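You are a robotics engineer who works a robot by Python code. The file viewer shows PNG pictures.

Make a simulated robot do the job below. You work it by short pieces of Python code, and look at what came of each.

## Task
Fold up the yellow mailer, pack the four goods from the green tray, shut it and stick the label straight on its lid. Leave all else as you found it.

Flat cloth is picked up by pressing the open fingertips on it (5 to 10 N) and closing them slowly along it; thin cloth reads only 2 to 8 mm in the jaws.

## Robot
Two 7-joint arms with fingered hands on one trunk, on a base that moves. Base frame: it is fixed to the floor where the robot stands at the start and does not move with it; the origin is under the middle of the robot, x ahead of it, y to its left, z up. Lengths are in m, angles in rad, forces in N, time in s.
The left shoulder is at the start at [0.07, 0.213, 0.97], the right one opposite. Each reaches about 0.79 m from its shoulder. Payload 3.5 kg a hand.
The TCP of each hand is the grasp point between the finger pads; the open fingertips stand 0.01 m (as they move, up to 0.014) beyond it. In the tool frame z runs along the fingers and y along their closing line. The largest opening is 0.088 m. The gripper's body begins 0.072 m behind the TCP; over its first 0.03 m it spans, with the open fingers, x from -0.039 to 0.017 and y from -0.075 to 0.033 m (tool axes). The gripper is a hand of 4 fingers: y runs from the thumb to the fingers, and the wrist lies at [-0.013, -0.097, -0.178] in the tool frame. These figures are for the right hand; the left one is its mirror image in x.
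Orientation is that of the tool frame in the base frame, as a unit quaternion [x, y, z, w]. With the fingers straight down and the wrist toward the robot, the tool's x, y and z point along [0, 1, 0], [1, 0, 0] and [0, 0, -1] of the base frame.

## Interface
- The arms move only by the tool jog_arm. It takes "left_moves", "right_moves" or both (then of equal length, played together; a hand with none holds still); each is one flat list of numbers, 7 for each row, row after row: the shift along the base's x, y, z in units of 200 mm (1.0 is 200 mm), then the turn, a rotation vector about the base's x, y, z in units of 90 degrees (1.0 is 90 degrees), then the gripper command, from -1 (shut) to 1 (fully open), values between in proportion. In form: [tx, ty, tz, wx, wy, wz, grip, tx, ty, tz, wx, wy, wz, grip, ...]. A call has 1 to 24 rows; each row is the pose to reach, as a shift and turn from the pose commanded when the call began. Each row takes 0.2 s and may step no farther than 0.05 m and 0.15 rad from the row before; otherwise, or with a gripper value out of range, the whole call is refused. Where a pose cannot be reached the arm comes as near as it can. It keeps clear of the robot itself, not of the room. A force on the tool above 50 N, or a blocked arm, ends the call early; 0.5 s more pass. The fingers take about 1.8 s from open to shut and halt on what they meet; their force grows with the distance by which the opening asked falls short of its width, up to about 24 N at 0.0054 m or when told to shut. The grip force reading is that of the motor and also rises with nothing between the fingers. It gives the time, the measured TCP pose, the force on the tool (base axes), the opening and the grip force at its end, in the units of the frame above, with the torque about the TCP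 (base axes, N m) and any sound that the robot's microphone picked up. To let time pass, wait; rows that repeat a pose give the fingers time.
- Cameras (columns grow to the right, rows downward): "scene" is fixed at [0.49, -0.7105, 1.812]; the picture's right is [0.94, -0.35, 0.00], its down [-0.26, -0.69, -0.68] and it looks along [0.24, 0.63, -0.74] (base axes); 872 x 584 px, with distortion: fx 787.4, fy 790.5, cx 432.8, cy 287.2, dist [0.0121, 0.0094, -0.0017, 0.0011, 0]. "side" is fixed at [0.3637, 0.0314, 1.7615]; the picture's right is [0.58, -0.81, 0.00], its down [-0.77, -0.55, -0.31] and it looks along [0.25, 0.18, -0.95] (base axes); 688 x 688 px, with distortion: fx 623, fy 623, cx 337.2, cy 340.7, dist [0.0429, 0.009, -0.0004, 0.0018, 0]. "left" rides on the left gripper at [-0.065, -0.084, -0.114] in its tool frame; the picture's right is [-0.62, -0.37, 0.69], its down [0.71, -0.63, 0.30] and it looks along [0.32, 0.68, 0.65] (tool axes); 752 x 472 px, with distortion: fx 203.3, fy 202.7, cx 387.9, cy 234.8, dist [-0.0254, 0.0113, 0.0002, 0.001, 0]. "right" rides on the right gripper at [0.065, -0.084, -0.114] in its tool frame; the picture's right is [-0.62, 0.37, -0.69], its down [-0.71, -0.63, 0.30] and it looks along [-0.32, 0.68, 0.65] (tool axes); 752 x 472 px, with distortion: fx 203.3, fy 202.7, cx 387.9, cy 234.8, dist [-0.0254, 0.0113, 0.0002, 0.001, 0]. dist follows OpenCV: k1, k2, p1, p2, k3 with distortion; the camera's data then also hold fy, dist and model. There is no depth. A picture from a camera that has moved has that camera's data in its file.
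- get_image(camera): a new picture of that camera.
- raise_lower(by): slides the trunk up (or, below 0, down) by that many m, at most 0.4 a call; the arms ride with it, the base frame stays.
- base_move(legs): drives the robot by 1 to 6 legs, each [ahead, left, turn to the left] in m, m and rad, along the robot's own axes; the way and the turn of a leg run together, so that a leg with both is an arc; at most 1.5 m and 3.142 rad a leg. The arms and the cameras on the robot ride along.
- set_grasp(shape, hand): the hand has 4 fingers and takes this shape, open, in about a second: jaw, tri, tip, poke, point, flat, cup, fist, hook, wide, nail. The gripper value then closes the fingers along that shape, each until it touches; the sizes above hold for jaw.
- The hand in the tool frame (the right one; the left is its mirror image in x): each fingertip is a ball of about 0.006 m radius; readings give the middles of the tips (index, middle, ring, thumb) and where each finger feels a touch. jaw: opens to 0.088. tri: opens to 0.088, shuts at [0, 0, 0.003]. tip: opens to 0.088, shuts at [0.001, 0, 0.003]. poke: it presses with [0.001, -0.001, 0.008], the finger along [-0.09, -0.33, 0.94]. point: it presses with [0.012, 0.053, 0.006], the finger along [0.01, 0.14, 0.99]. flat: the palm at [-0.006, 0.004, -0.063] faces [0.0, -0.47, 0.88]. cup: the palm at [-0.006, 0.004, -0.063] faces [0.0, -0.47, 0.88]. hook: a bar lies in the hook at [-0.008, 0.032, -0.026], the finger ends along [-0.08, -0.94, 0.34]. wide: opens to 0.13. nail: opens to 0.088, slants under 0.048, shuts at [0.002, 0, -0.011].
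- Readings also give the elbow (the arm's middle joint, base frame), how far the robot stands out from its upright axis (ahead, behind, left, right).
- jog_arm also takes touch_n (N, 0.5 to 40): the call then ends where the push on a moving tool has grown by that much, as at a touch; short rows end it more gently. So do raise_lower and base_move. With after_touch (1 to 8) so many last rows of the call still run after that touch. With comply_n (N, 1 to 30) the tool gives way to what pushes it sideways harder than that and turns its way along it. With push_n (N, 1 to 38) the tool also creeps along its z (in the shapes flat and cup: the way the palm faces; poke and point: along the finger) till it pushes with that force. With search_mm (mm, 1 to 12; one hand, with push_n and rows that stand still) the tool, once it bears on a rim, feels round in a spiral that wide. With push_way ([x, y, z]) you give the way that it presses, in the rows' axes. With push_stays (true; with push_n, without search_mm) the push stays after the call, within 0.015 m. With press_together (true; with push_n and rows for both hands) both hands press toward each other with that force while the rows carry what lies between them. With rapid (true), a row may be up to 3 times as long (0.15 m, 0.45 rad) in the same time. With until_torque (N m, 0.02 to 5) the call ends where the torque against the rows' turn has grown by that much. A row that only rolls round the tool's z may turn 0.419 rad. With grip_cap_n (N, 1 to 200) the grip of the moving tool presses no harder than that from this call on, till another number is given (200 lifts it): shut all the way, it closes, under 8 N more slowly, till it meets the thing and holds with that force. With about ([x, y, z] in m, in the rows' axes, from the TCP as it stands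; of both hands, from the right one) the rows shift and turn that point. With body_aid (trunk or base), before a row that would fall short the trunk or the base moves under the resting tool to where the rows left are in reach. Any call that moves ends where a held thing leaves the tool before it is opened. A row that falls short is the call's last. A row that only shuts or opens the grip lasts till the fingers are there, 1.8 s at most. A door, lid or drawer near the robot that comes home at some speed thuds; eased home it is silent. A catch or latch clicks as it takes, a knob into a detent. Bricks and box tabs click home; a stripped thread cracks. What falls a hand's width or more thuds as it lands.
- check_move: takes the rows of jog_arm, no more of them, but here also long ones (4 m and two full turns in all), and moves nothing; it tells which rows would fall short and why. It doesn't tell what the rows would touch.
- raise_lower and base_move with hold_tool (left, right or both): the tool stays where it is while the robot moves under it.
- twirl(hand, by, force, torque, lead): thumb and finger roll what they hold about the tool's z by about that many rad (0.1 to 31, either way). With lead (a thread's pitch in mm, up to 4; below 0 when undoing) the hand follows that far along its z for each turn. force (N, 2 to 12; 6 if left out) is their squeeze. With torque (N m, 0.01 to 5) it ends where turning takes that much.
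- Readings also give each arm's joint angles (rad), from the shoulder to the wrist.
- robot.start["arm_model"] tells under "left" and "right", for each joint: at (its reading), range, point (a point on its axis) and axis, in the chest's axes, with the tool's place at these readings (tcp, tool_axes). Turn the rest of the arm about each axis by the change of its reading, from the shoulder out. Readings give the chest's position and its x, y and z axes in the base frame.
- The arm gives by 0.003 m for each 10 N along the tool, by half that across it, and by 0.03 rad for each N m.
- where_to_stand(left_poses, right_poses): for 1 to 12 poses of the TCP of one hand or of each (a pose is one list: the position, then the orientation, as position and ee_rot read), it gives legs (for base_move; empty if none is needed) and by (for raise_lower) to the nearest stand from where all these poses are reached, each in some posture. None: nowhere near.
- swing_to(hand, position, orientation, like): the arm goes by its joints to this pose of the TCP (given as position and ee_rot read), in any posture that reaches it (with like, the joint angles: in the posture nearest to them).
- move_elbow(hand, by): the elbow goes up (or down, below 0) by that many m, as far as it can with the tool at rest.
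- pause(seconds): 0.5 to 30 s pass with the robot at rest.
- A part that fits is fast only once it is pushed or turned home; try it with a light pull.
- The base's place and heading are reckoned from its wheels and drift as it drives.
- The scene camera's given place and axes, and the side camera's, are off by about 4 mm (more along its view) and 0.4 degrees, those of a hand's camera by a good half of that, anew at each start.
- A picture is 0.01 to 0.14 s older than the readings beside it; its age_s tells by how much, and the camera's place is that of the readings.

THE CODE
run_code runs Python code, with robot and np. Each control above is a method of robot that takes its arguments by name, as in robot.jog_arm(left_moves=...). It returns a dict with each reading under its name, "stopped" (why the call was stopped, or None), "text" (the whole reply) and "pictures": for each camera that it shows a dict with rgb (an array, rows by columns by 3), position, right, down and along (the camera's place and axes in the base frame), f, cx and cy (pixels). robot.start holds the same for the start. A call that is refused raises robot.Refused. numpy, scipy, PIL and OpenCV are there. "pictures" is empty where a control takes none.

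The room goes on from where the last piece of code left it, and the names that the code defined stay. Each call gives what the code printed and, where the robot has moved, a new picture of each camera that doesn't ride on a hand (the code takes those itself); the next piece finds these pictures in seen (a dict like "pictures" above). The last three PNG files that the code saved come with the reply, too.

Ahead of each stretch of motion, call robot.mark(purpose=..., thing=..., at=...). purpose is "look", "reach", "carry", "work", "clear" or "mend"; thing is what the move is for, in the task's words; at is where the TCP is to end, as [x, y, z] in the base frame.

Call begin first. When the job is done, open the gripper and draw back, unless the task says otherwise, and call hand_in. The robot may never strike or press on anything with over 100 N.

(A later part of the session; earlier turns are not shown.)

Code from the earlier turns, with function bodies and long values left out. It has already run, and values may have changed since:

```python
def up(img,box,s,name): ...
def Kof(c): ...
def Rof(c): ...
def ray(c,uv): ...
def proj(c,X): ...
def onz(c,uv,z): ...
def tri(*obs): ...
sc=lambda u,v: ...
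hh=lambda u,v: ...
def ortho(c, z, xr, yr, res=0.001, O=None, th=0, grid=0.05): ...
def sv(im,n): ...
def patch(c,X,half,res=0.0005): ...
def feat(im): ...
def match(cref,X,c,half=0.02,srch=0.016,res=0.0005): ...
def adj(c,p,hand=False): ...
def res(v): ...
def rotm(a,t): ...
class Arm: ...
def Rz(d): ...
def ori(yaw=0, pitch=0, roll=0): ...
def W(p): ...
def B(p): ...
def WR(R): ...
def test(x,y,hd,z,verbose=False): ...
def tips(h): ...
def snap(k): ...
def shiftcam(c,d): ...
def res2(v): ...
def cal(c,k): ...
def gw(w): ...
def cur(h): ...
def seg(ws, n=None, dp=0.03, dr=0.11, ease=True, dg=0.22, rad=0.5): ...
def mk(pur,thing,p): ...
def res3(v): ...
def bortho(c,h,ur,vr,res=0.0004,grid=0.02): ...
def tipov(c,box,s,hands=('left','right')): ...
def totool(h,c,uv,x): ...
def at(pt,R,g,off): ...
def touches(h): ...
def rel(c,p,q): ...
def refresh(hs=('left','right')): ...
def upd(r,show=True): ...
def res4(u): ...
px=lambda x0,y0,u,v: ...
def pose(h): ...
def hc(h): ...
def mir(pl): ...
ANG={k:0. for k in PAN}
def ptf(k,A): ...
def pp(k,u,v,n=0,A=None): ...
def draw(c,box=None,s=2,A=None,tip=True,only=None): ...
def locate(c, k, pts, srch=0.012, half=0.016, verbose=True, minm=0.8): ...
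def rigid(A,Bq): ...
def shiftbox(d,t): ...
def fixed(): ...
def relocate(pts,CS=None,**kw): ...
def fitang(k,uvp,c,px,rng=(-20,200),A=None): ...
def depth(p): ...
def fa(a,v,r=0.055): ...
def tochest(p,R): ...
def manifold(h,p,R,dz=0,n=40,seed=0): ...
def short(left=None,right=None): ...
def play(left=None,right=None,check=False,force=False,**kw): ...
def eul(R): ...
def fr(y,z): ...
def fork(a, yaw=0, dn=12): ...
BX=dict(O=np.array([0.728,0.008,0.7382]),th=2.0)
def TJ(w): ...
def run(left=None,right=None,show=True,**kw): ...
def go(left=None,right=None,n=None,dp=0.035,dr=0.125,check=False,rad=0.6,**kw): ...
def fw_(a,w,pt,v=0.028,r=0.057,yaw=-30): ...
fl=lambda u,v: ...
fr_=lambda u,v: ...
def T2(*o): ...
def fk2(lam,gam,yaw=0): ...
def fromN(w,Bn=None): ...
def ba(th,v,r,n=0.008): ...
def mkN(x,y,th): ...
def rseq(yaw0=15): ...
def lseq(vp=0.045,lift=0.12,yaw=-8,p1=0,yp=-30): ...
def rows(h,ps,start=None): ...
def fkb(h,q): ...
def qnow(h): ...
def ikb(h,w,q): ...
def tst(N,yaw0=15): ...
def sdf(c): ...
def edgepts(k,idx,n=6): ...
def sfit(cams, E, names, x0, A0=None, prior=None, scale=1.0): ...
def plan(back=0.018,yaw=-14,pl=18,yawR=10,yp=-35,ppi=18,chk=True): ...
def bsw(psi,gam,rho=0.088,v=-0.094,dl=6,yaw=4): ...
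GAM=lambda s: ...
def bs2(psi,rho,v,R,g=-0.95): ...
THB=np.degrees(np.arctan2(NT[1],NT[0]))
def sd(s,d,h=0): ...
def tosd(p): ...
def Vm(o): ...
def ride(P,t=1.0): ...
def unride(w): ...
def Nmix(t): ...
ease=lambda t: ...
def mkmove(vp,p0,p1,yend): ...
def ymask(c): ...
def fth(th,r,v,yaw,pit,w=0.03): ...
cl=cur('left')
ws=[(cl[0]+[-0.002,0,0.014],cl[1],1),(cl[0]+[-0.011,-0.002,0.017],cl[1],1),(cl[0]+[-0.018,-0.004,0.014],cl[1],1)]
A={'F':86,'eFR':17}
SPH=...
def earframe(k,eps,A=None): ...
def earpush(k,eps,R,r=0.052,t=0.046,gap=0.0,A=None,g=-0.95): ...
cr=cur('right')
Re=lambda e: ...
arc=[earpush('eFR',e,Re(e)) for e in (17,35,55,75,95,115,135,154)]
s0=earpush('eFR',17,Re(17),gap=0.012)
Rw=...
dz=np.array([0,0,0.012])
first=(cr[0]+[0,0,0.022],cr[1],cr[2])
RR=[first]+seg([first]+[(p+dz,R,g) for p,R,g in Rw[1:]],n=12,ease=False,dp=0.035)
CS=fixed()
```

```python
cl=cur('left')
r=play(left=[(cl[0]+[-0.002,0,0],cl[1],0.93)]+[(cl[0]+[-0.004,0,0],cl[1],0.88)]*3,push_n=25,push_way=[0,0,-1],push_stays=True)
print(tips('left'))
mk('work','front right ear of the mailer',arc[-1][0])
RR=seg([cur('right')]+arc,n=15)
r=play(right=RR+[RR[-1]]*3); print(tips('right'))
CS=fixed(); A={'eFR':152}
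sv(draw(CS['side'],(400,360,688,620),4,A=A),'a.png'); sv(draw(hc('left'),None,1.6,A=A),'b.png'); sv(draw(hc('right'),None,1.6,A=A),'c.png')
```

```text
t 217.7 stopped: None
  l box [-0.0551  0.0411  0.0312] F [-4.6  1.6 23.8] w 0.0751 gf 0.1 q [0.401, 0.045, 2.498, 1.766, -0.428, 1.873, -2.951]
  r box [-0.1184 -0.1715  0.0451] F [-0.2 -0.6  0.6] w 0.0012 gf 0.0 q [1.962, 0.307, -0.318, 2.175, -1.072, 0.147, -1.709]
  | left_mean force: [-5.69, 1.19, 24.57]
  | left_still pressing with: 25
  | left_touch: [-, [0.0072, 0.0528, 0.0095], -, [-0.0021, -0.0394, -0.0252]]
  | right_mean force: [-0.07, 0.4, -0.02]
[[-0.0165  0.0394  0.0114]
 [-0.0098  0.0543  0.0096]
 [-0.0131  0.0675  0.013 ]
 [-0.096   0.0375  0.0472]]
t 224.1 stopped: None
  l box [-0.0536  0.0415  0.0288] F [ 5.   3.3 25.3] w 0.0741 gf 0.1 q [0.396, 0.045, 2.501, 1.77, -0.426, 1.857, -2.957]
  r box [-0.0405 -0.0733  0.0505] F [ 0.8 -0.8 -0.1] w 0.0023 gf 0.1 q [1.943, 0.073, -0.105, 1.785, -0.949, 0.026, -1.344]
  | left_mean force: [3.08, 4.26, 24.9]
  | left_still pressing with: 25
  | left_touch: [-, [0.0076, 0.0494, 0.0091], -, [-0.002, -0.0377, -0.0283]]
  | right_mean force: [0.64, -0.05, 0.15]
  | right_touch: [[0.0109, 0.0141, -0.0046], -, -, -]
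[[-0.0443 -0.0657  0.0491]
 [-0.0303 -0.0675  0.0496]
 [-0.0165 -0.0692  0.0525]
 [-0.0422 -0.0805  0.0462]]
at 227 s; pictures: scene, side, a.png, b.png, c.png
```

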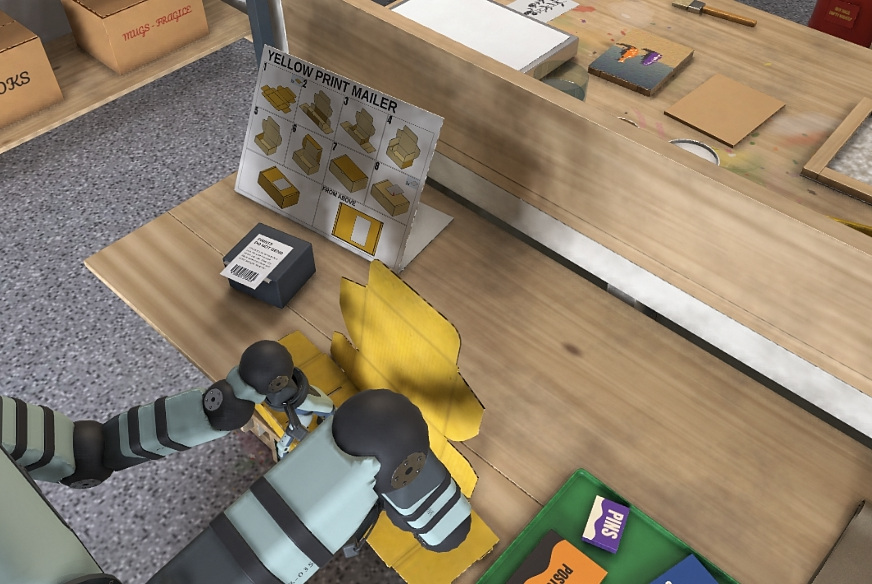

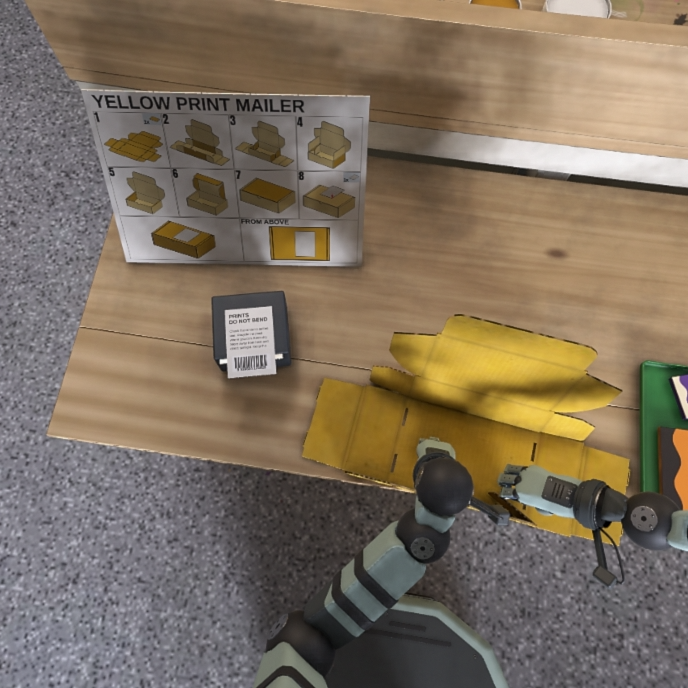

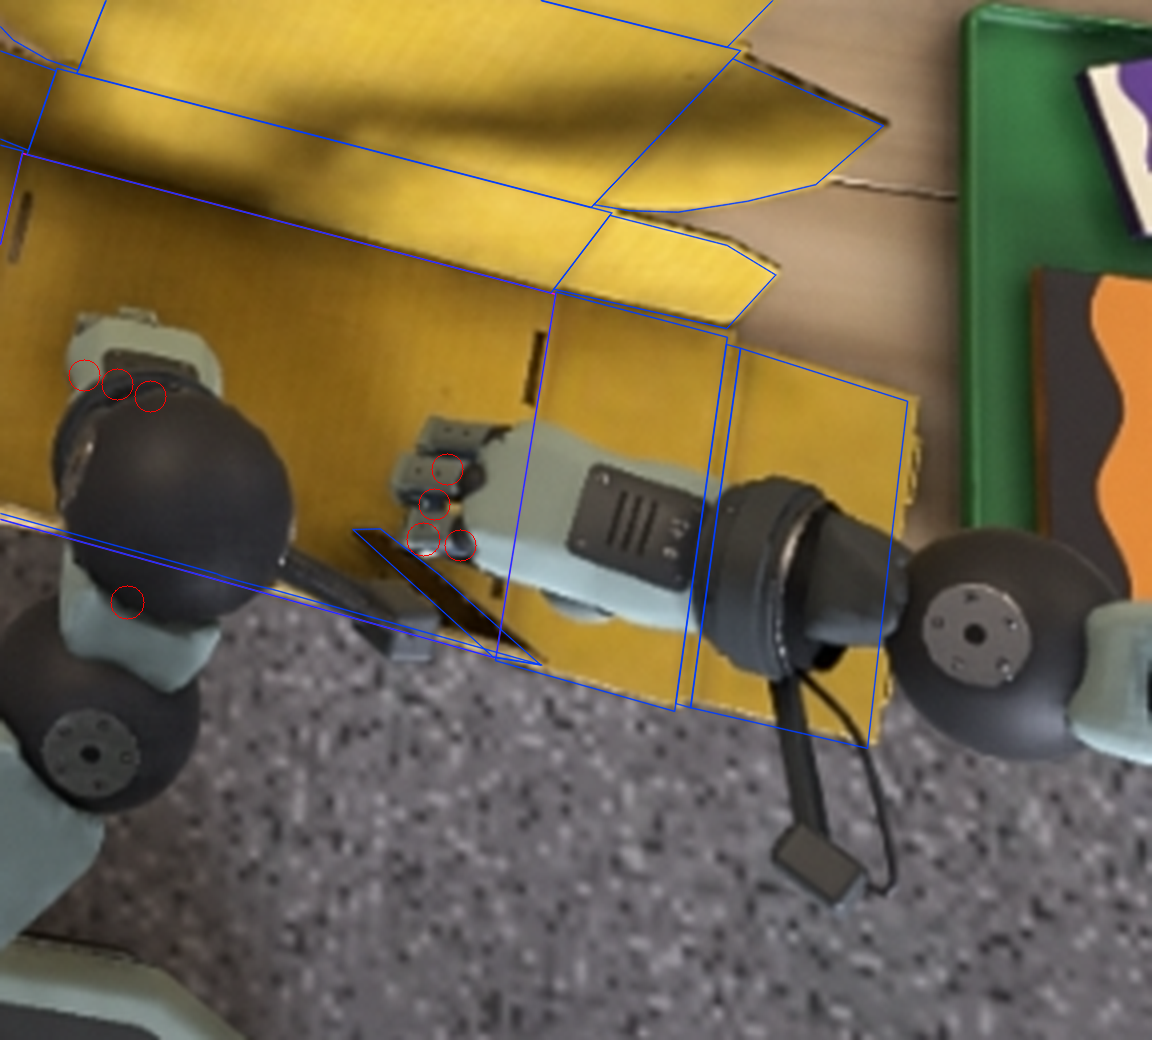

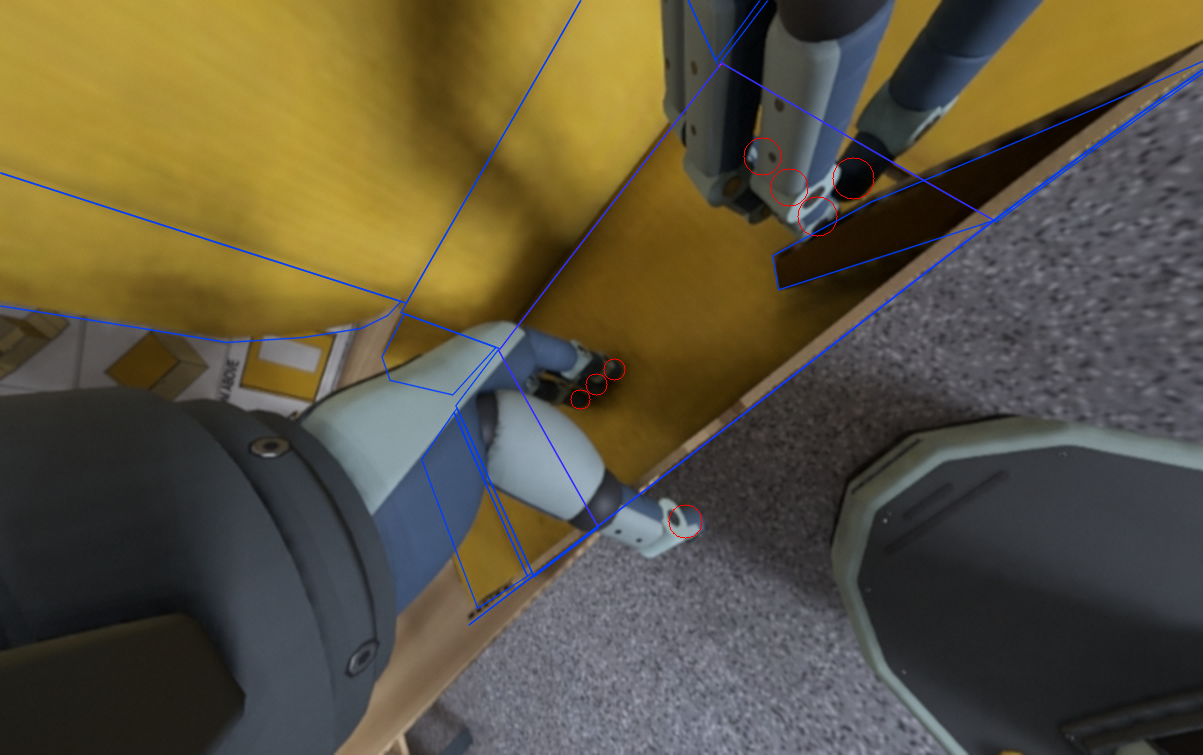

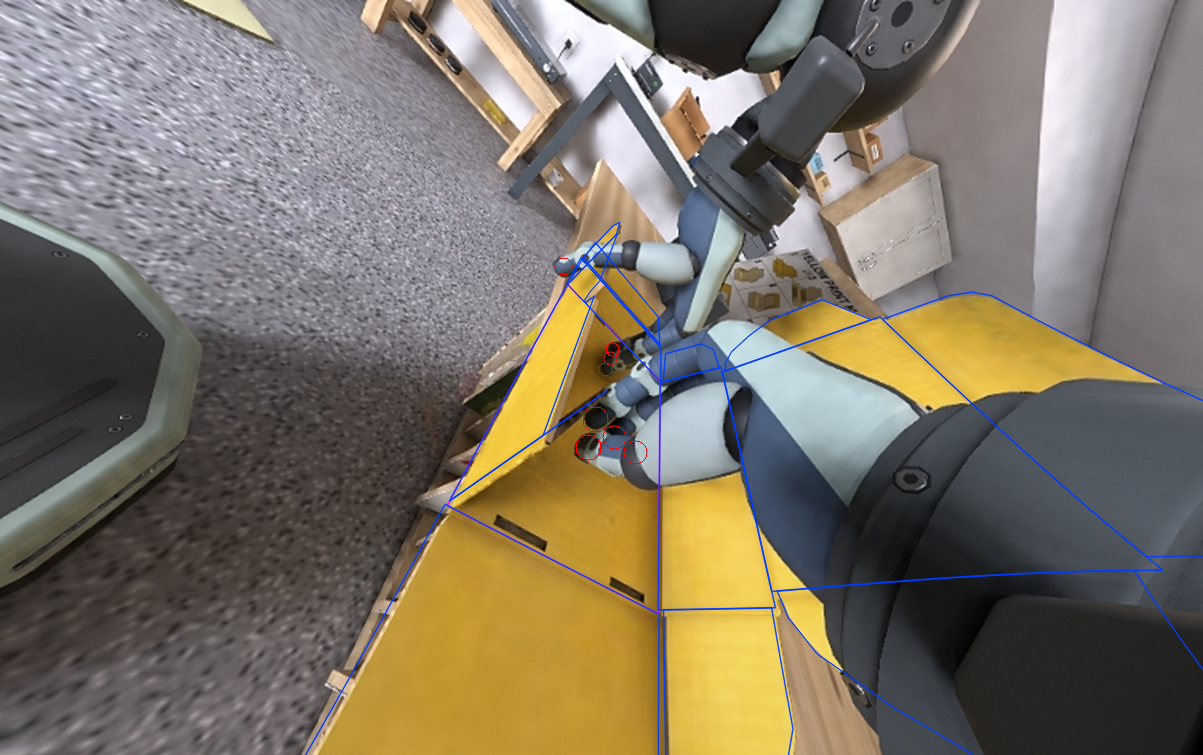

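```python
ANG.update(F=87,eFR=84,eBR=0)
cr=cur('right')
Rb2=lambda e: ori(np.interp(e,[0,90,150],[88,82,76]),np.interp(e,[0,60,150],[38,36,26]))
arcB=[earpush('eBR',e,Rb2(e),t=0.042,r=0.05) for e in (0,20,40,60,80,100,120,138,156)]
sB=earpush('eBR',0,Rb2(0),t=0.042,r=0.05,gap=0.012)
Rw=[cr,(cr[0]+[0.014,-0.025,0.006],ori(82,18),-0.95),(np.array([0.0,-0.14,0.085]),ori(84,26),-0.95),(np.array([0.07,-0.205,0.085]),ori(88,36),-0.95),(sB[0]+[0,-0.03,0.025],sB[1],-0.95),sB]
for w in Rw+arcB: print(w[0])
print(short(right=Rw[1:]+arcB))
mk('reach','rear right ear of the mailer',sB[0])
r=play(right=seg(Rw,n=12,dp=0.03)); print(tips('right'))
CS=fixed()
sv(draw(CS['side'],(400,360,688,620),4),'a.png'); sv(draw(hc('left'),None,1.6),'b.png'); sv(draw(hc('right'),None,1.6),'c.png')
```

```text
[-0.0405 -0.0733  0.0505]
[-0.0265 -0.0983  0.0565]
[ 0.    -0.14   0.085]
[ 0.07  -0.205  0.085]
[ 0.1152 -0.1926  0.055 ]
[ 0.1152 -0.1626  0.03  ]
[ 0.1038 -0.1626  0.0337]
[ 0.0862 -0.1682  0.0392]
[ 0.0664 -0.166   0.0455]
[ 0.0481 -0.1552  0.0513]
[ 0.0352 -0.1373  0.0554]
[ 0.0302 -0.1153  0.0571]
[ 0.0304 -0.1     0.0571]
[ 0.0346 -0.0859  0.0559]
[ 0.0423 -0.0734  0.0535]
right hand would fall short: row 5 (row 5: the arm is stretched; short by 0.02 m and 0.0 rad; another posture of the arm reaches the last pose; with body_aid the robot looks for a place from which the rows are in reach)
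Traceback (most recent call last):
  File "code110", line 11, in <module>
    r=play(right=seg(Rw,n=12,dp=0.03)); print(tips('right'))
  File "code45", line 12, in play
    if s and not force: raise RuntimeError(s)
                        ^^^^^^^^^^^^^^^^^^^^^
RuntimeError: right hand would fall short: row 12 (row 12: the arm is stretched; short by 0.014 m and 0.0 rad; the last pose is in reach with the trunk moved by -0.15 m; with body_aid the robot looks for a place from which the rows are in reach)
at 229 s; pictures: scene, side
```

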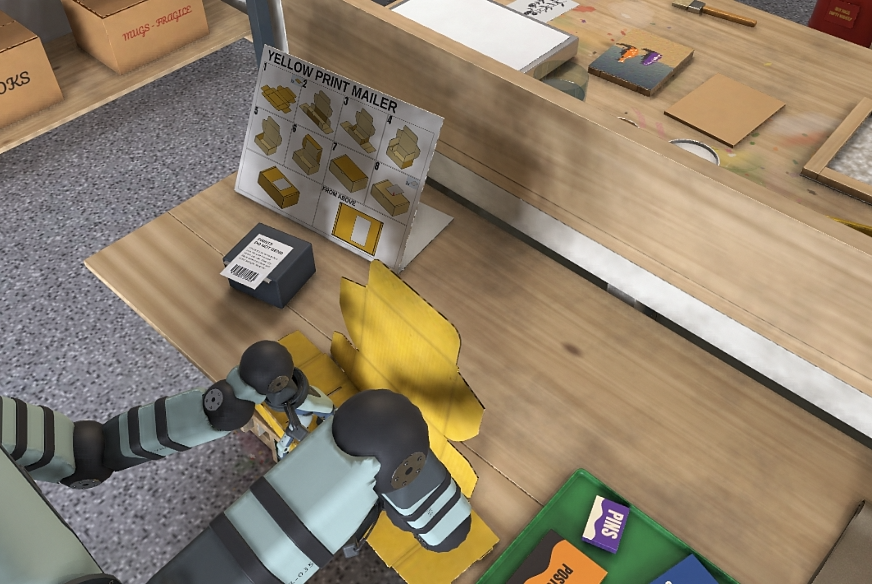

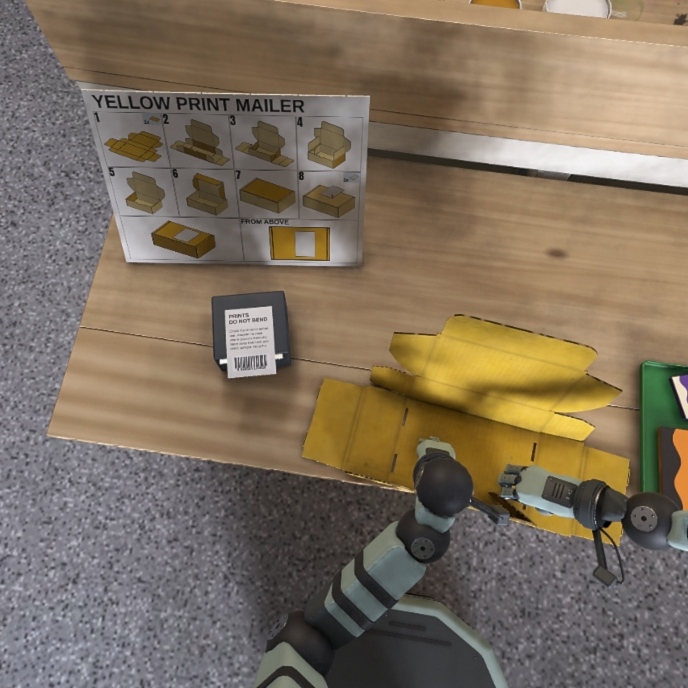

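```python
Rb2=lambda e: ori(np.interp(e,[0,90,150],[70,76,74]),np.interp(e,[0,60,150],[33,33,25]))
arcB=[earpush('eBR',e,Rb2(e),t=np.interp(e,[0,60],[0.046,0.042]),r=np.interp(e,[0,60],[0.055,0.05])) for e in (0,20,40,60,80,100,120,138,156)]
sB=earpush('eBR',0,Rb2(0),t=0.046,r=0.056,gap=0.011)
Rw=[cr,(cr[0]+[0.014,-0.025,0.006],ori(80,18),-0.95),(np.array([0.0,-0.14,0.088]),ori(76,25),-0.95),(np.array([0.07,-0.208,0.085]),ori(72,32),-0.95),(sB[0]+[0,-0.03,0.025],sB[1],-0.95),sB]
print(short(right=Rw[1:]+arcB))
r=play(right=seg(Rw,n=12,dp=0.03)); print(tips('right'))
CS=fixed()
sv(draw(CS['side'],(400,360,688,620),4),'a.png'); sv(draw(hc('left'),None,1.6),'b.png'); sv(draw(hc('right'),None,1.6),'c.png')
```

```text
None
t 235.0 stopped: None
  l box [-0.0535  0.0412  0.0287] F [ 4.2  4.2 24.7] w 0.0739 gf 0.0 q [0.398, 0.049, 2.496, 1.768, -0.436, 1.855, -2.96]
  r box [ 0.1124 -0.1678  0.0335] F [-0.8 -0.7 -0.6] w 0.0021 gf 0.1 q [1.367, 0.487, 0.304, 0.749, -1.148, -0.37, -1.021]
  | left_still pressing with: 25
  | left_touch: [-, [0.0065, 0.0487, 0.0097], -, [-0.0014, -0.0373, -0.0282]]
[[ 0.1111 -0.1583  0.0346]
 [ 0.1235 -0.1643  0.0351]
 [ 0.1363 -0.1697  0.038 ]
 [ 0.1099 -0.1728  0.0271]]
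at 237 s; pictures: scene, side, a.png, b.png, c.png
```

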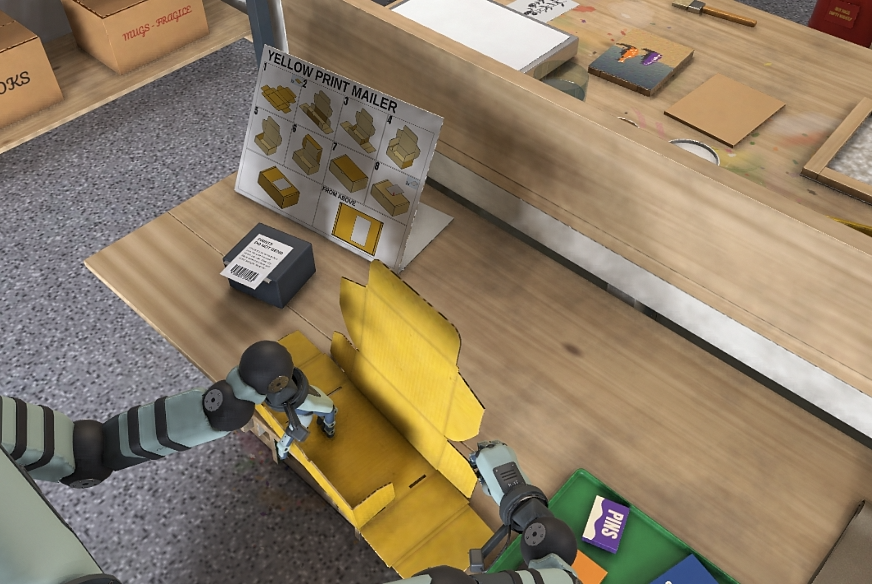

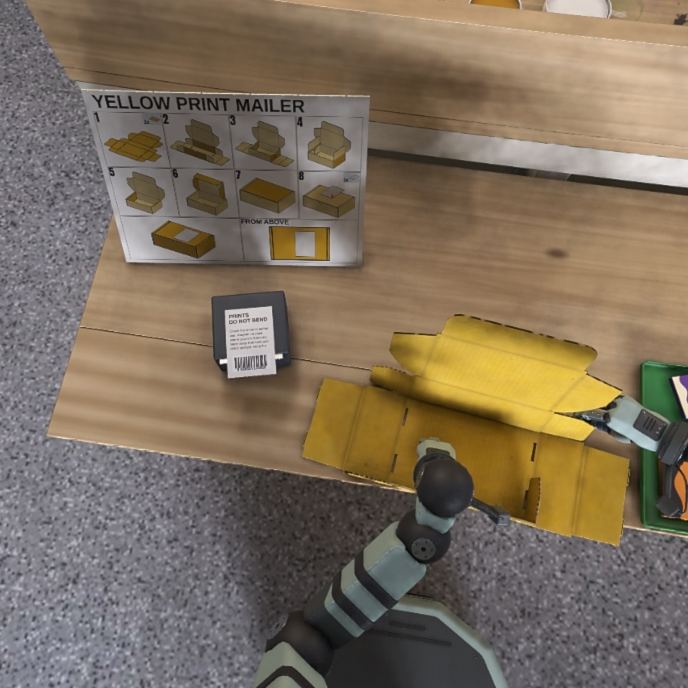

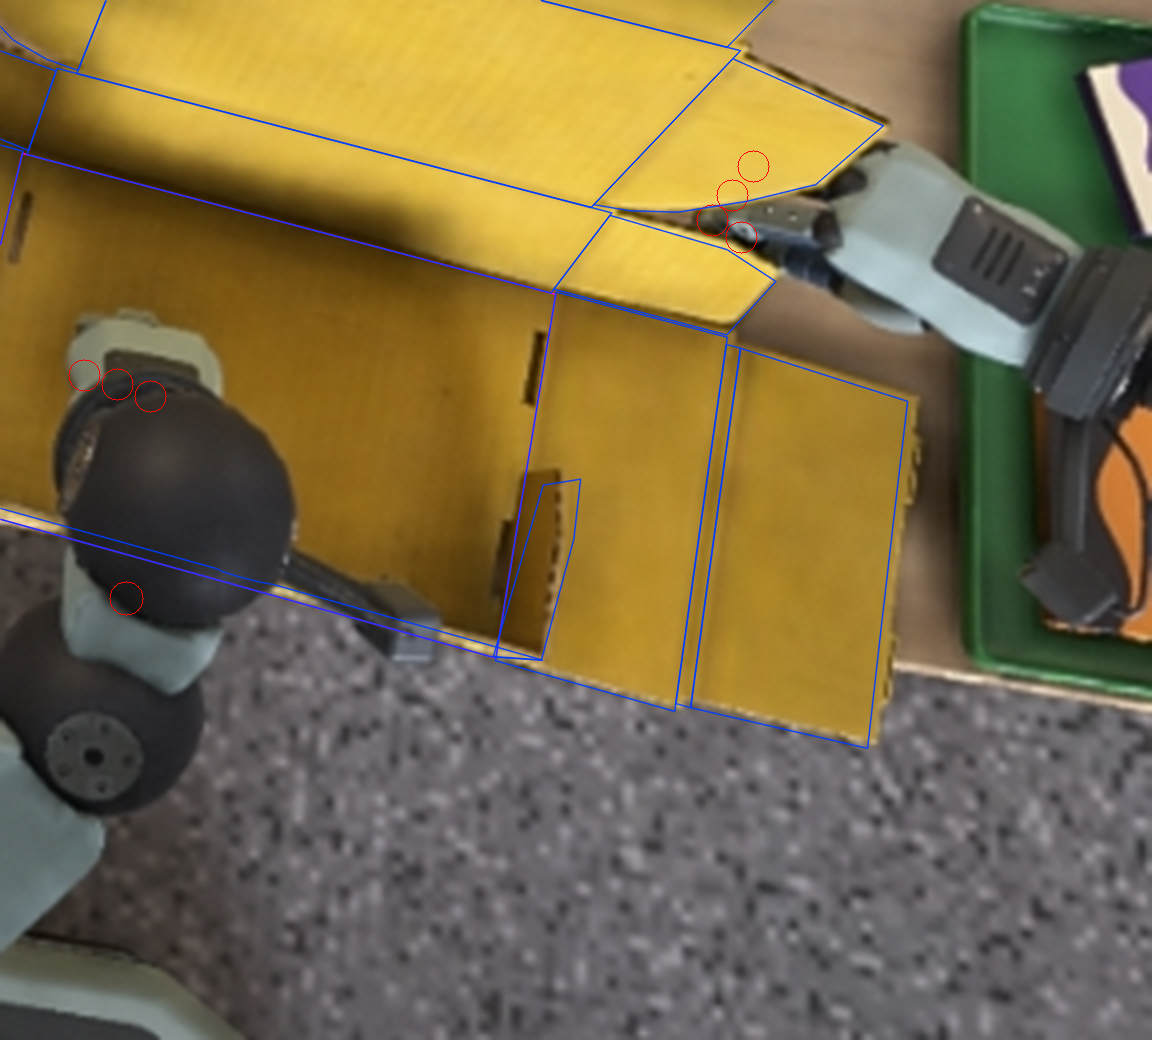

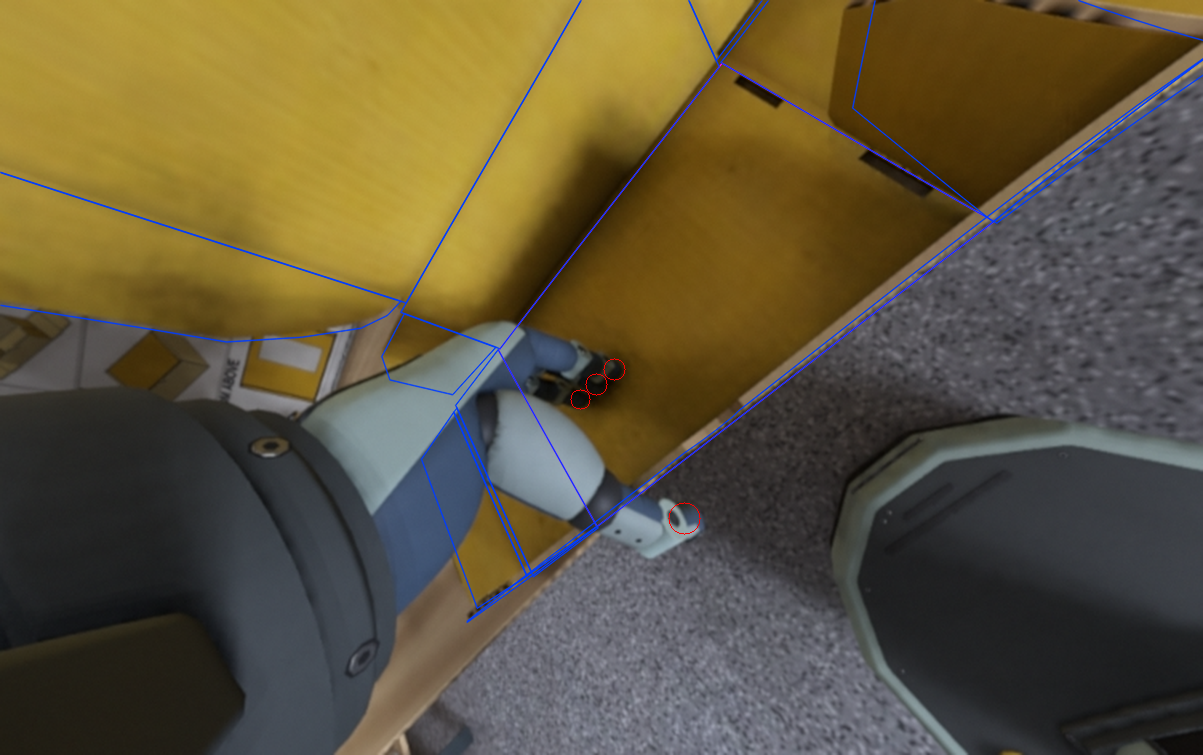

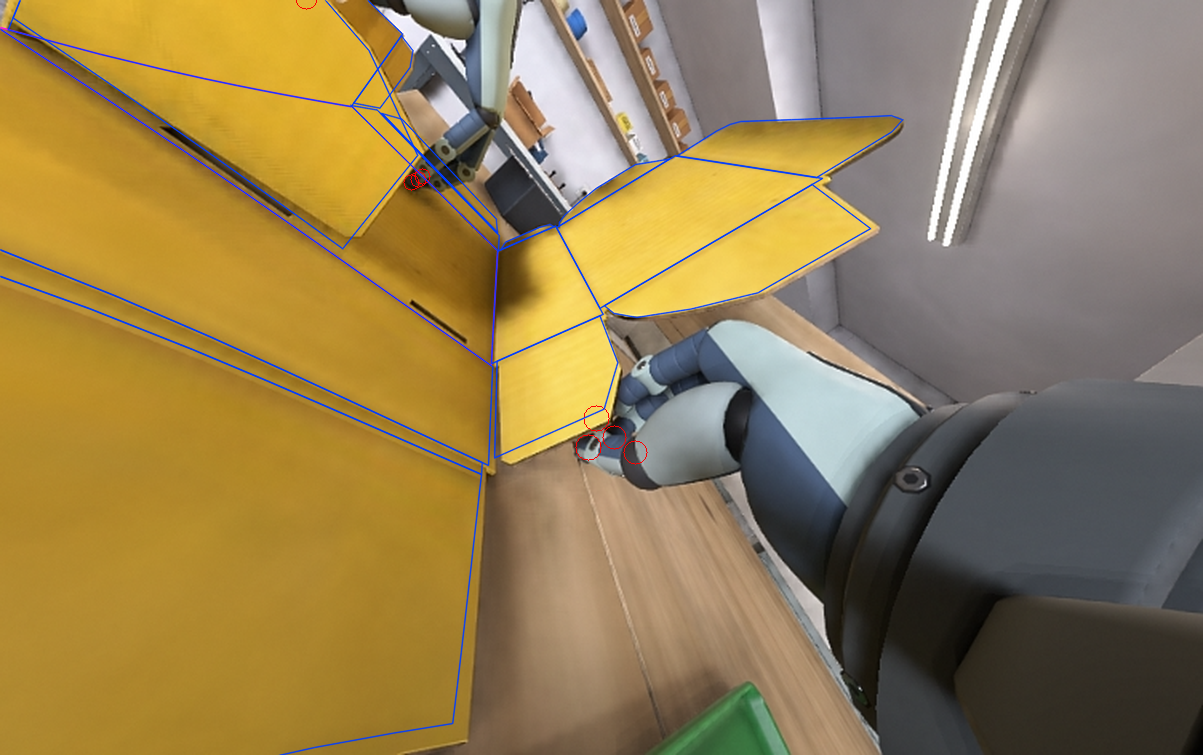

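```python
shiftbox([0.002,-0.0015],0); ANG.update(eFR=91,F=86)
mk('work','rear right ear of the mailer',arcB[-1][0])
RR=seg([cur('right')]+arcB,n=16)
r=play(right=RR+[RR[-1]]*2); print(tips('right'))
CS=fixed(); A={'eBR':153}
sv(draw(CS['side'],(400,360,688,620),4,A=A),'a.png'); sv(draw(hc('left'),None,1.6,A=A),'b.png'); sv(draw(hc('right'),None,1.6,A=A),'c.png')
```

```text
box now {'O': array([ 0.6009, -0.0639,  0.7382]), 'th': np.float64(20.660514654416332)}
t 242.5 stopped: None
  l box [-0.0601  0.0459  0.0297] F [-10.1  11.4  22.9] w 0.0755 gf 0.0 q [0.389, 0.044, 2.515, 1.775, -0.433, 1.878, -2.981]
  r box [ 0.0445 -0.0736  0.0546] F [11.4 -5.9 -2.8] w 0.0026 gf 0.1 q [1.758, 0.267, 0.052, 1.407, -0.976, -0.073, -1.206]
  | left_mean force: [-13.17, 9.25, 22.21]
  | left_still pressing with: 25
  | left_touch: [-, [0.007, 0.048, 0.0089], -, [-0.0015, -0.0424, -0.0211]]
  | right_mean force: [14.12, -3.01, -3.33]
  | right_touch: [[0.0119, 0.0248, -0.061], -, -, -]
  | the left wrist leant on something, up to 7 N
[[ 0.0426 -0.0641  0.0545]
 [ 0.0554 -0.0692  0.055 ]
 [ 0.0687 -0.0734  0.0578]
 [ 0.042  -0.0796  0.0489]]
at 245 s; pictures: scene, side, a.png, b.png, c.png
```

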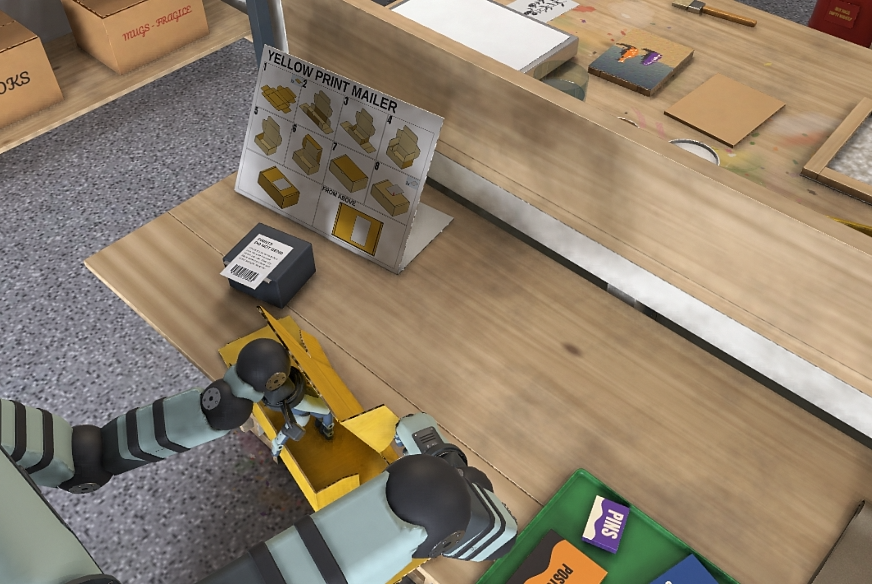

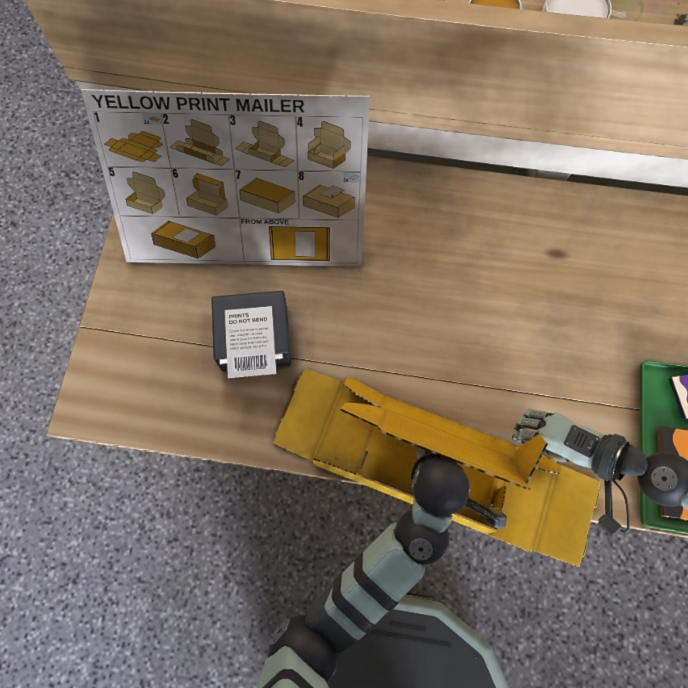

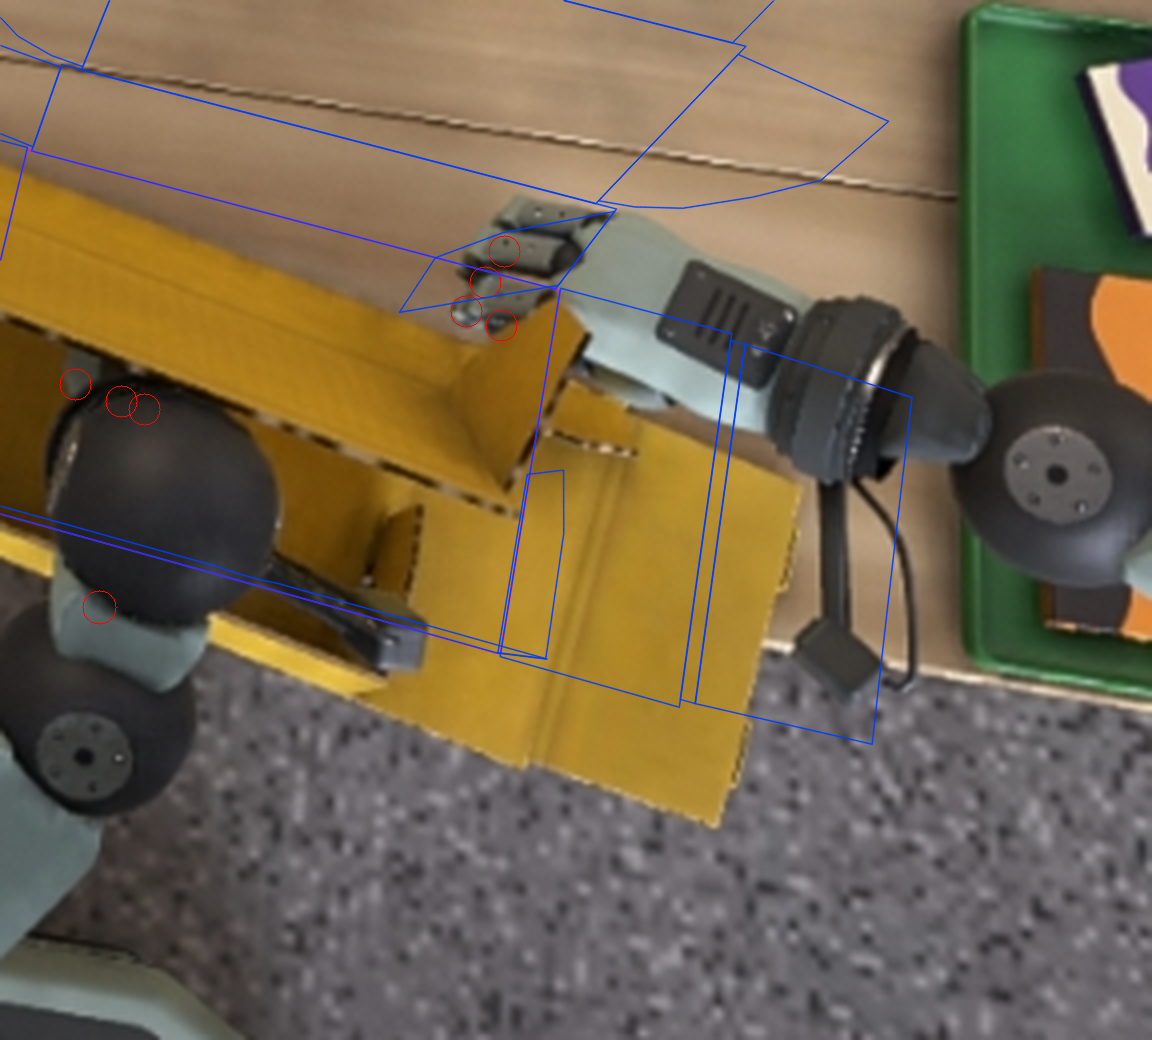

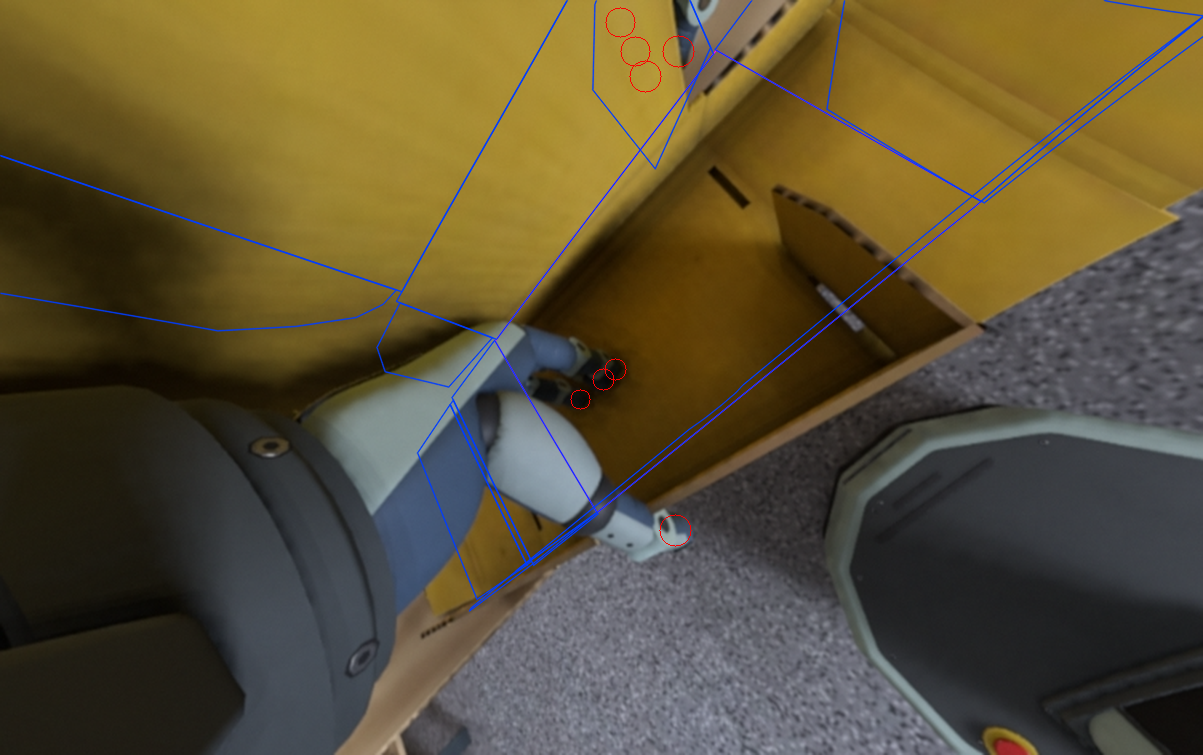

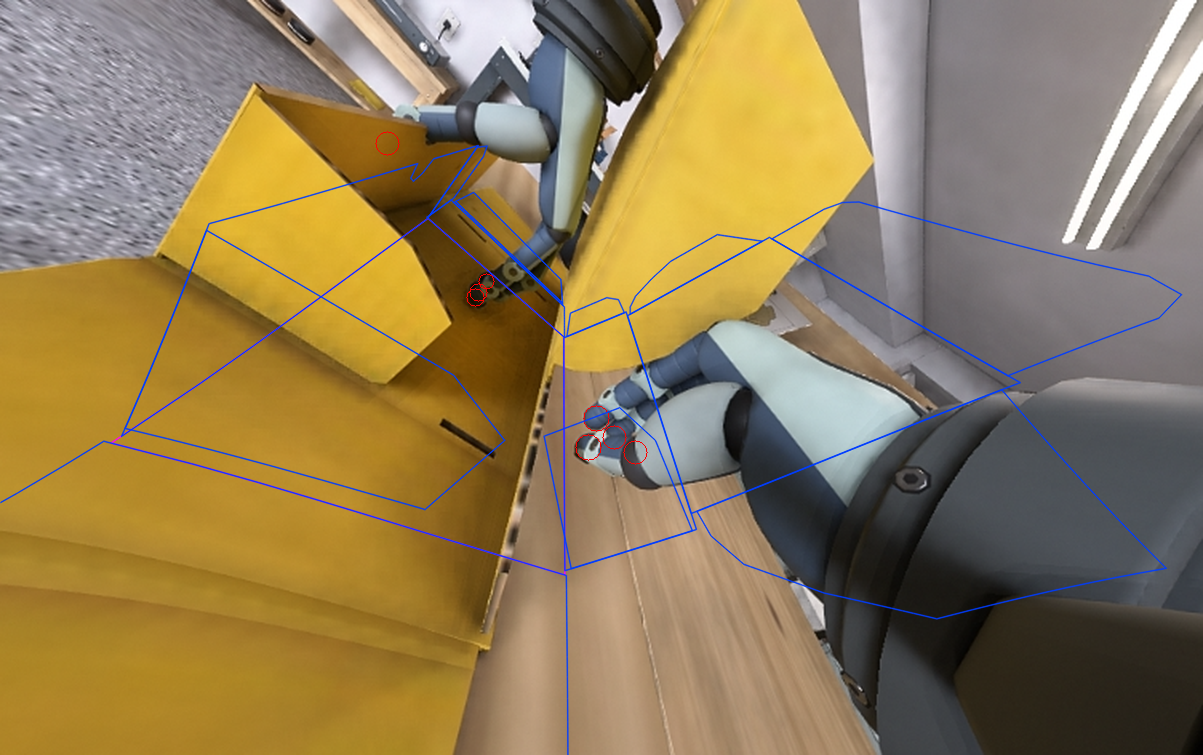

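```python
cr=cur('right')
Rw=[cr,(cr[0]+[0.03,-0.02,0.0],cr[1],-0.95),(cr[0]+[0.065,-0.05,-0.005],ori(70,32),-0.95),(cr[0]+[0.075,-0.075,-0.008],ori(68,36),-0.95)]
mk('mend','rear right ear of the mailer',Rw[-1][0])
r=play(right=seg(Rw,n=8)); print(tips('right'))
CS=fixed()
E7=edgepts('iL',[0,1,2],5)+edgepts('iR',[0,1,2],5)+edgepts('oL',[2],3)+edgepts('oR',[0],3)+edgepts('tuck',[0,3,6])+edgepts('eBL',[2,3],3)+edgepts('dL',[2,3,4,5],3)+edgepts('dR',[3,4,5],3)
x,_=sfit([CS['side'],CS['scene']],E7,['x','y','yaw','B','lid','dR'],[-16,52,-6,73,7,-25])
shiftbox(x[:2]/1000,x[2]); ANG.update(B=x[3],lid=x[4],dR=x[5]); print(tosd(BX['O']),BX['th']-THB,tips('left'),tips('right'))
sv(draw(CS['side'],(260,280,688,620),3),'a.png'); sv(draw(hc('left'),None,1.6),'b.png'); sv(draw(hc('right'),None,1.6),'c.png')
```

```text
t 248.1 stopped: None
  l box [-0.0601  0.0407  0.0304] F [-6.5  0.  22.9] w 0.0769 gf 0.1 q [0.394, 0.04, 2.506, 1.772, -0.433, 1.873, -2.972]
  r box [ 0.1173 -0.1472  0.0461] F [-0.2  0.7  0.2] w 0.0014 gf 0.0 q [1.403, 0.457, 0.271, 0.803, -1.152, -0.274, -1.026]
  | left_still pressing with: 25
  | left_touch: [-, [0.0081, 0.055, 0.0085], -, [-0.0022, -0.0405, -0.0243]]
  | the left wrist leant on something, up to 6 N
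[[ 0.1163 -0.138   0.0471]
 [ 0.1285 -0.144   0.0481]
 [ 0.141  -0.1499  0.0511]
 [ 0.1148 -0.1518  0.0394]]
{'x': -14.2, 'y': 44.7, 'yaw': -4.3, 'B': 77.4, 'lid': -1.3, 'dR': -42.4} inl 0.74
box now {'O': array([ 0.5718, -0.0272,  0.7382]), 'th': np.float64(16.408675945745422)}
[-0.2822  0.0573  0.    ] -10.40919863672174 [[-0.0028 -0.006   0.0091]
 [-0.0006  0.0097  0.0086]
 [-0.0052  0.0215  0.0118]
 [-0.0908 -0.015   0.049 ]] [[ 0.1436 -0.1725  0.0471]
 [ 0.1563 -0.1776  0.0481]
 [ 0.1692 -0.1825  0.0511]
 [ 0.1432 -0.1864  0.0394]]
at 248 s; pictures: scene, side, a.png, b.png, c.png
```

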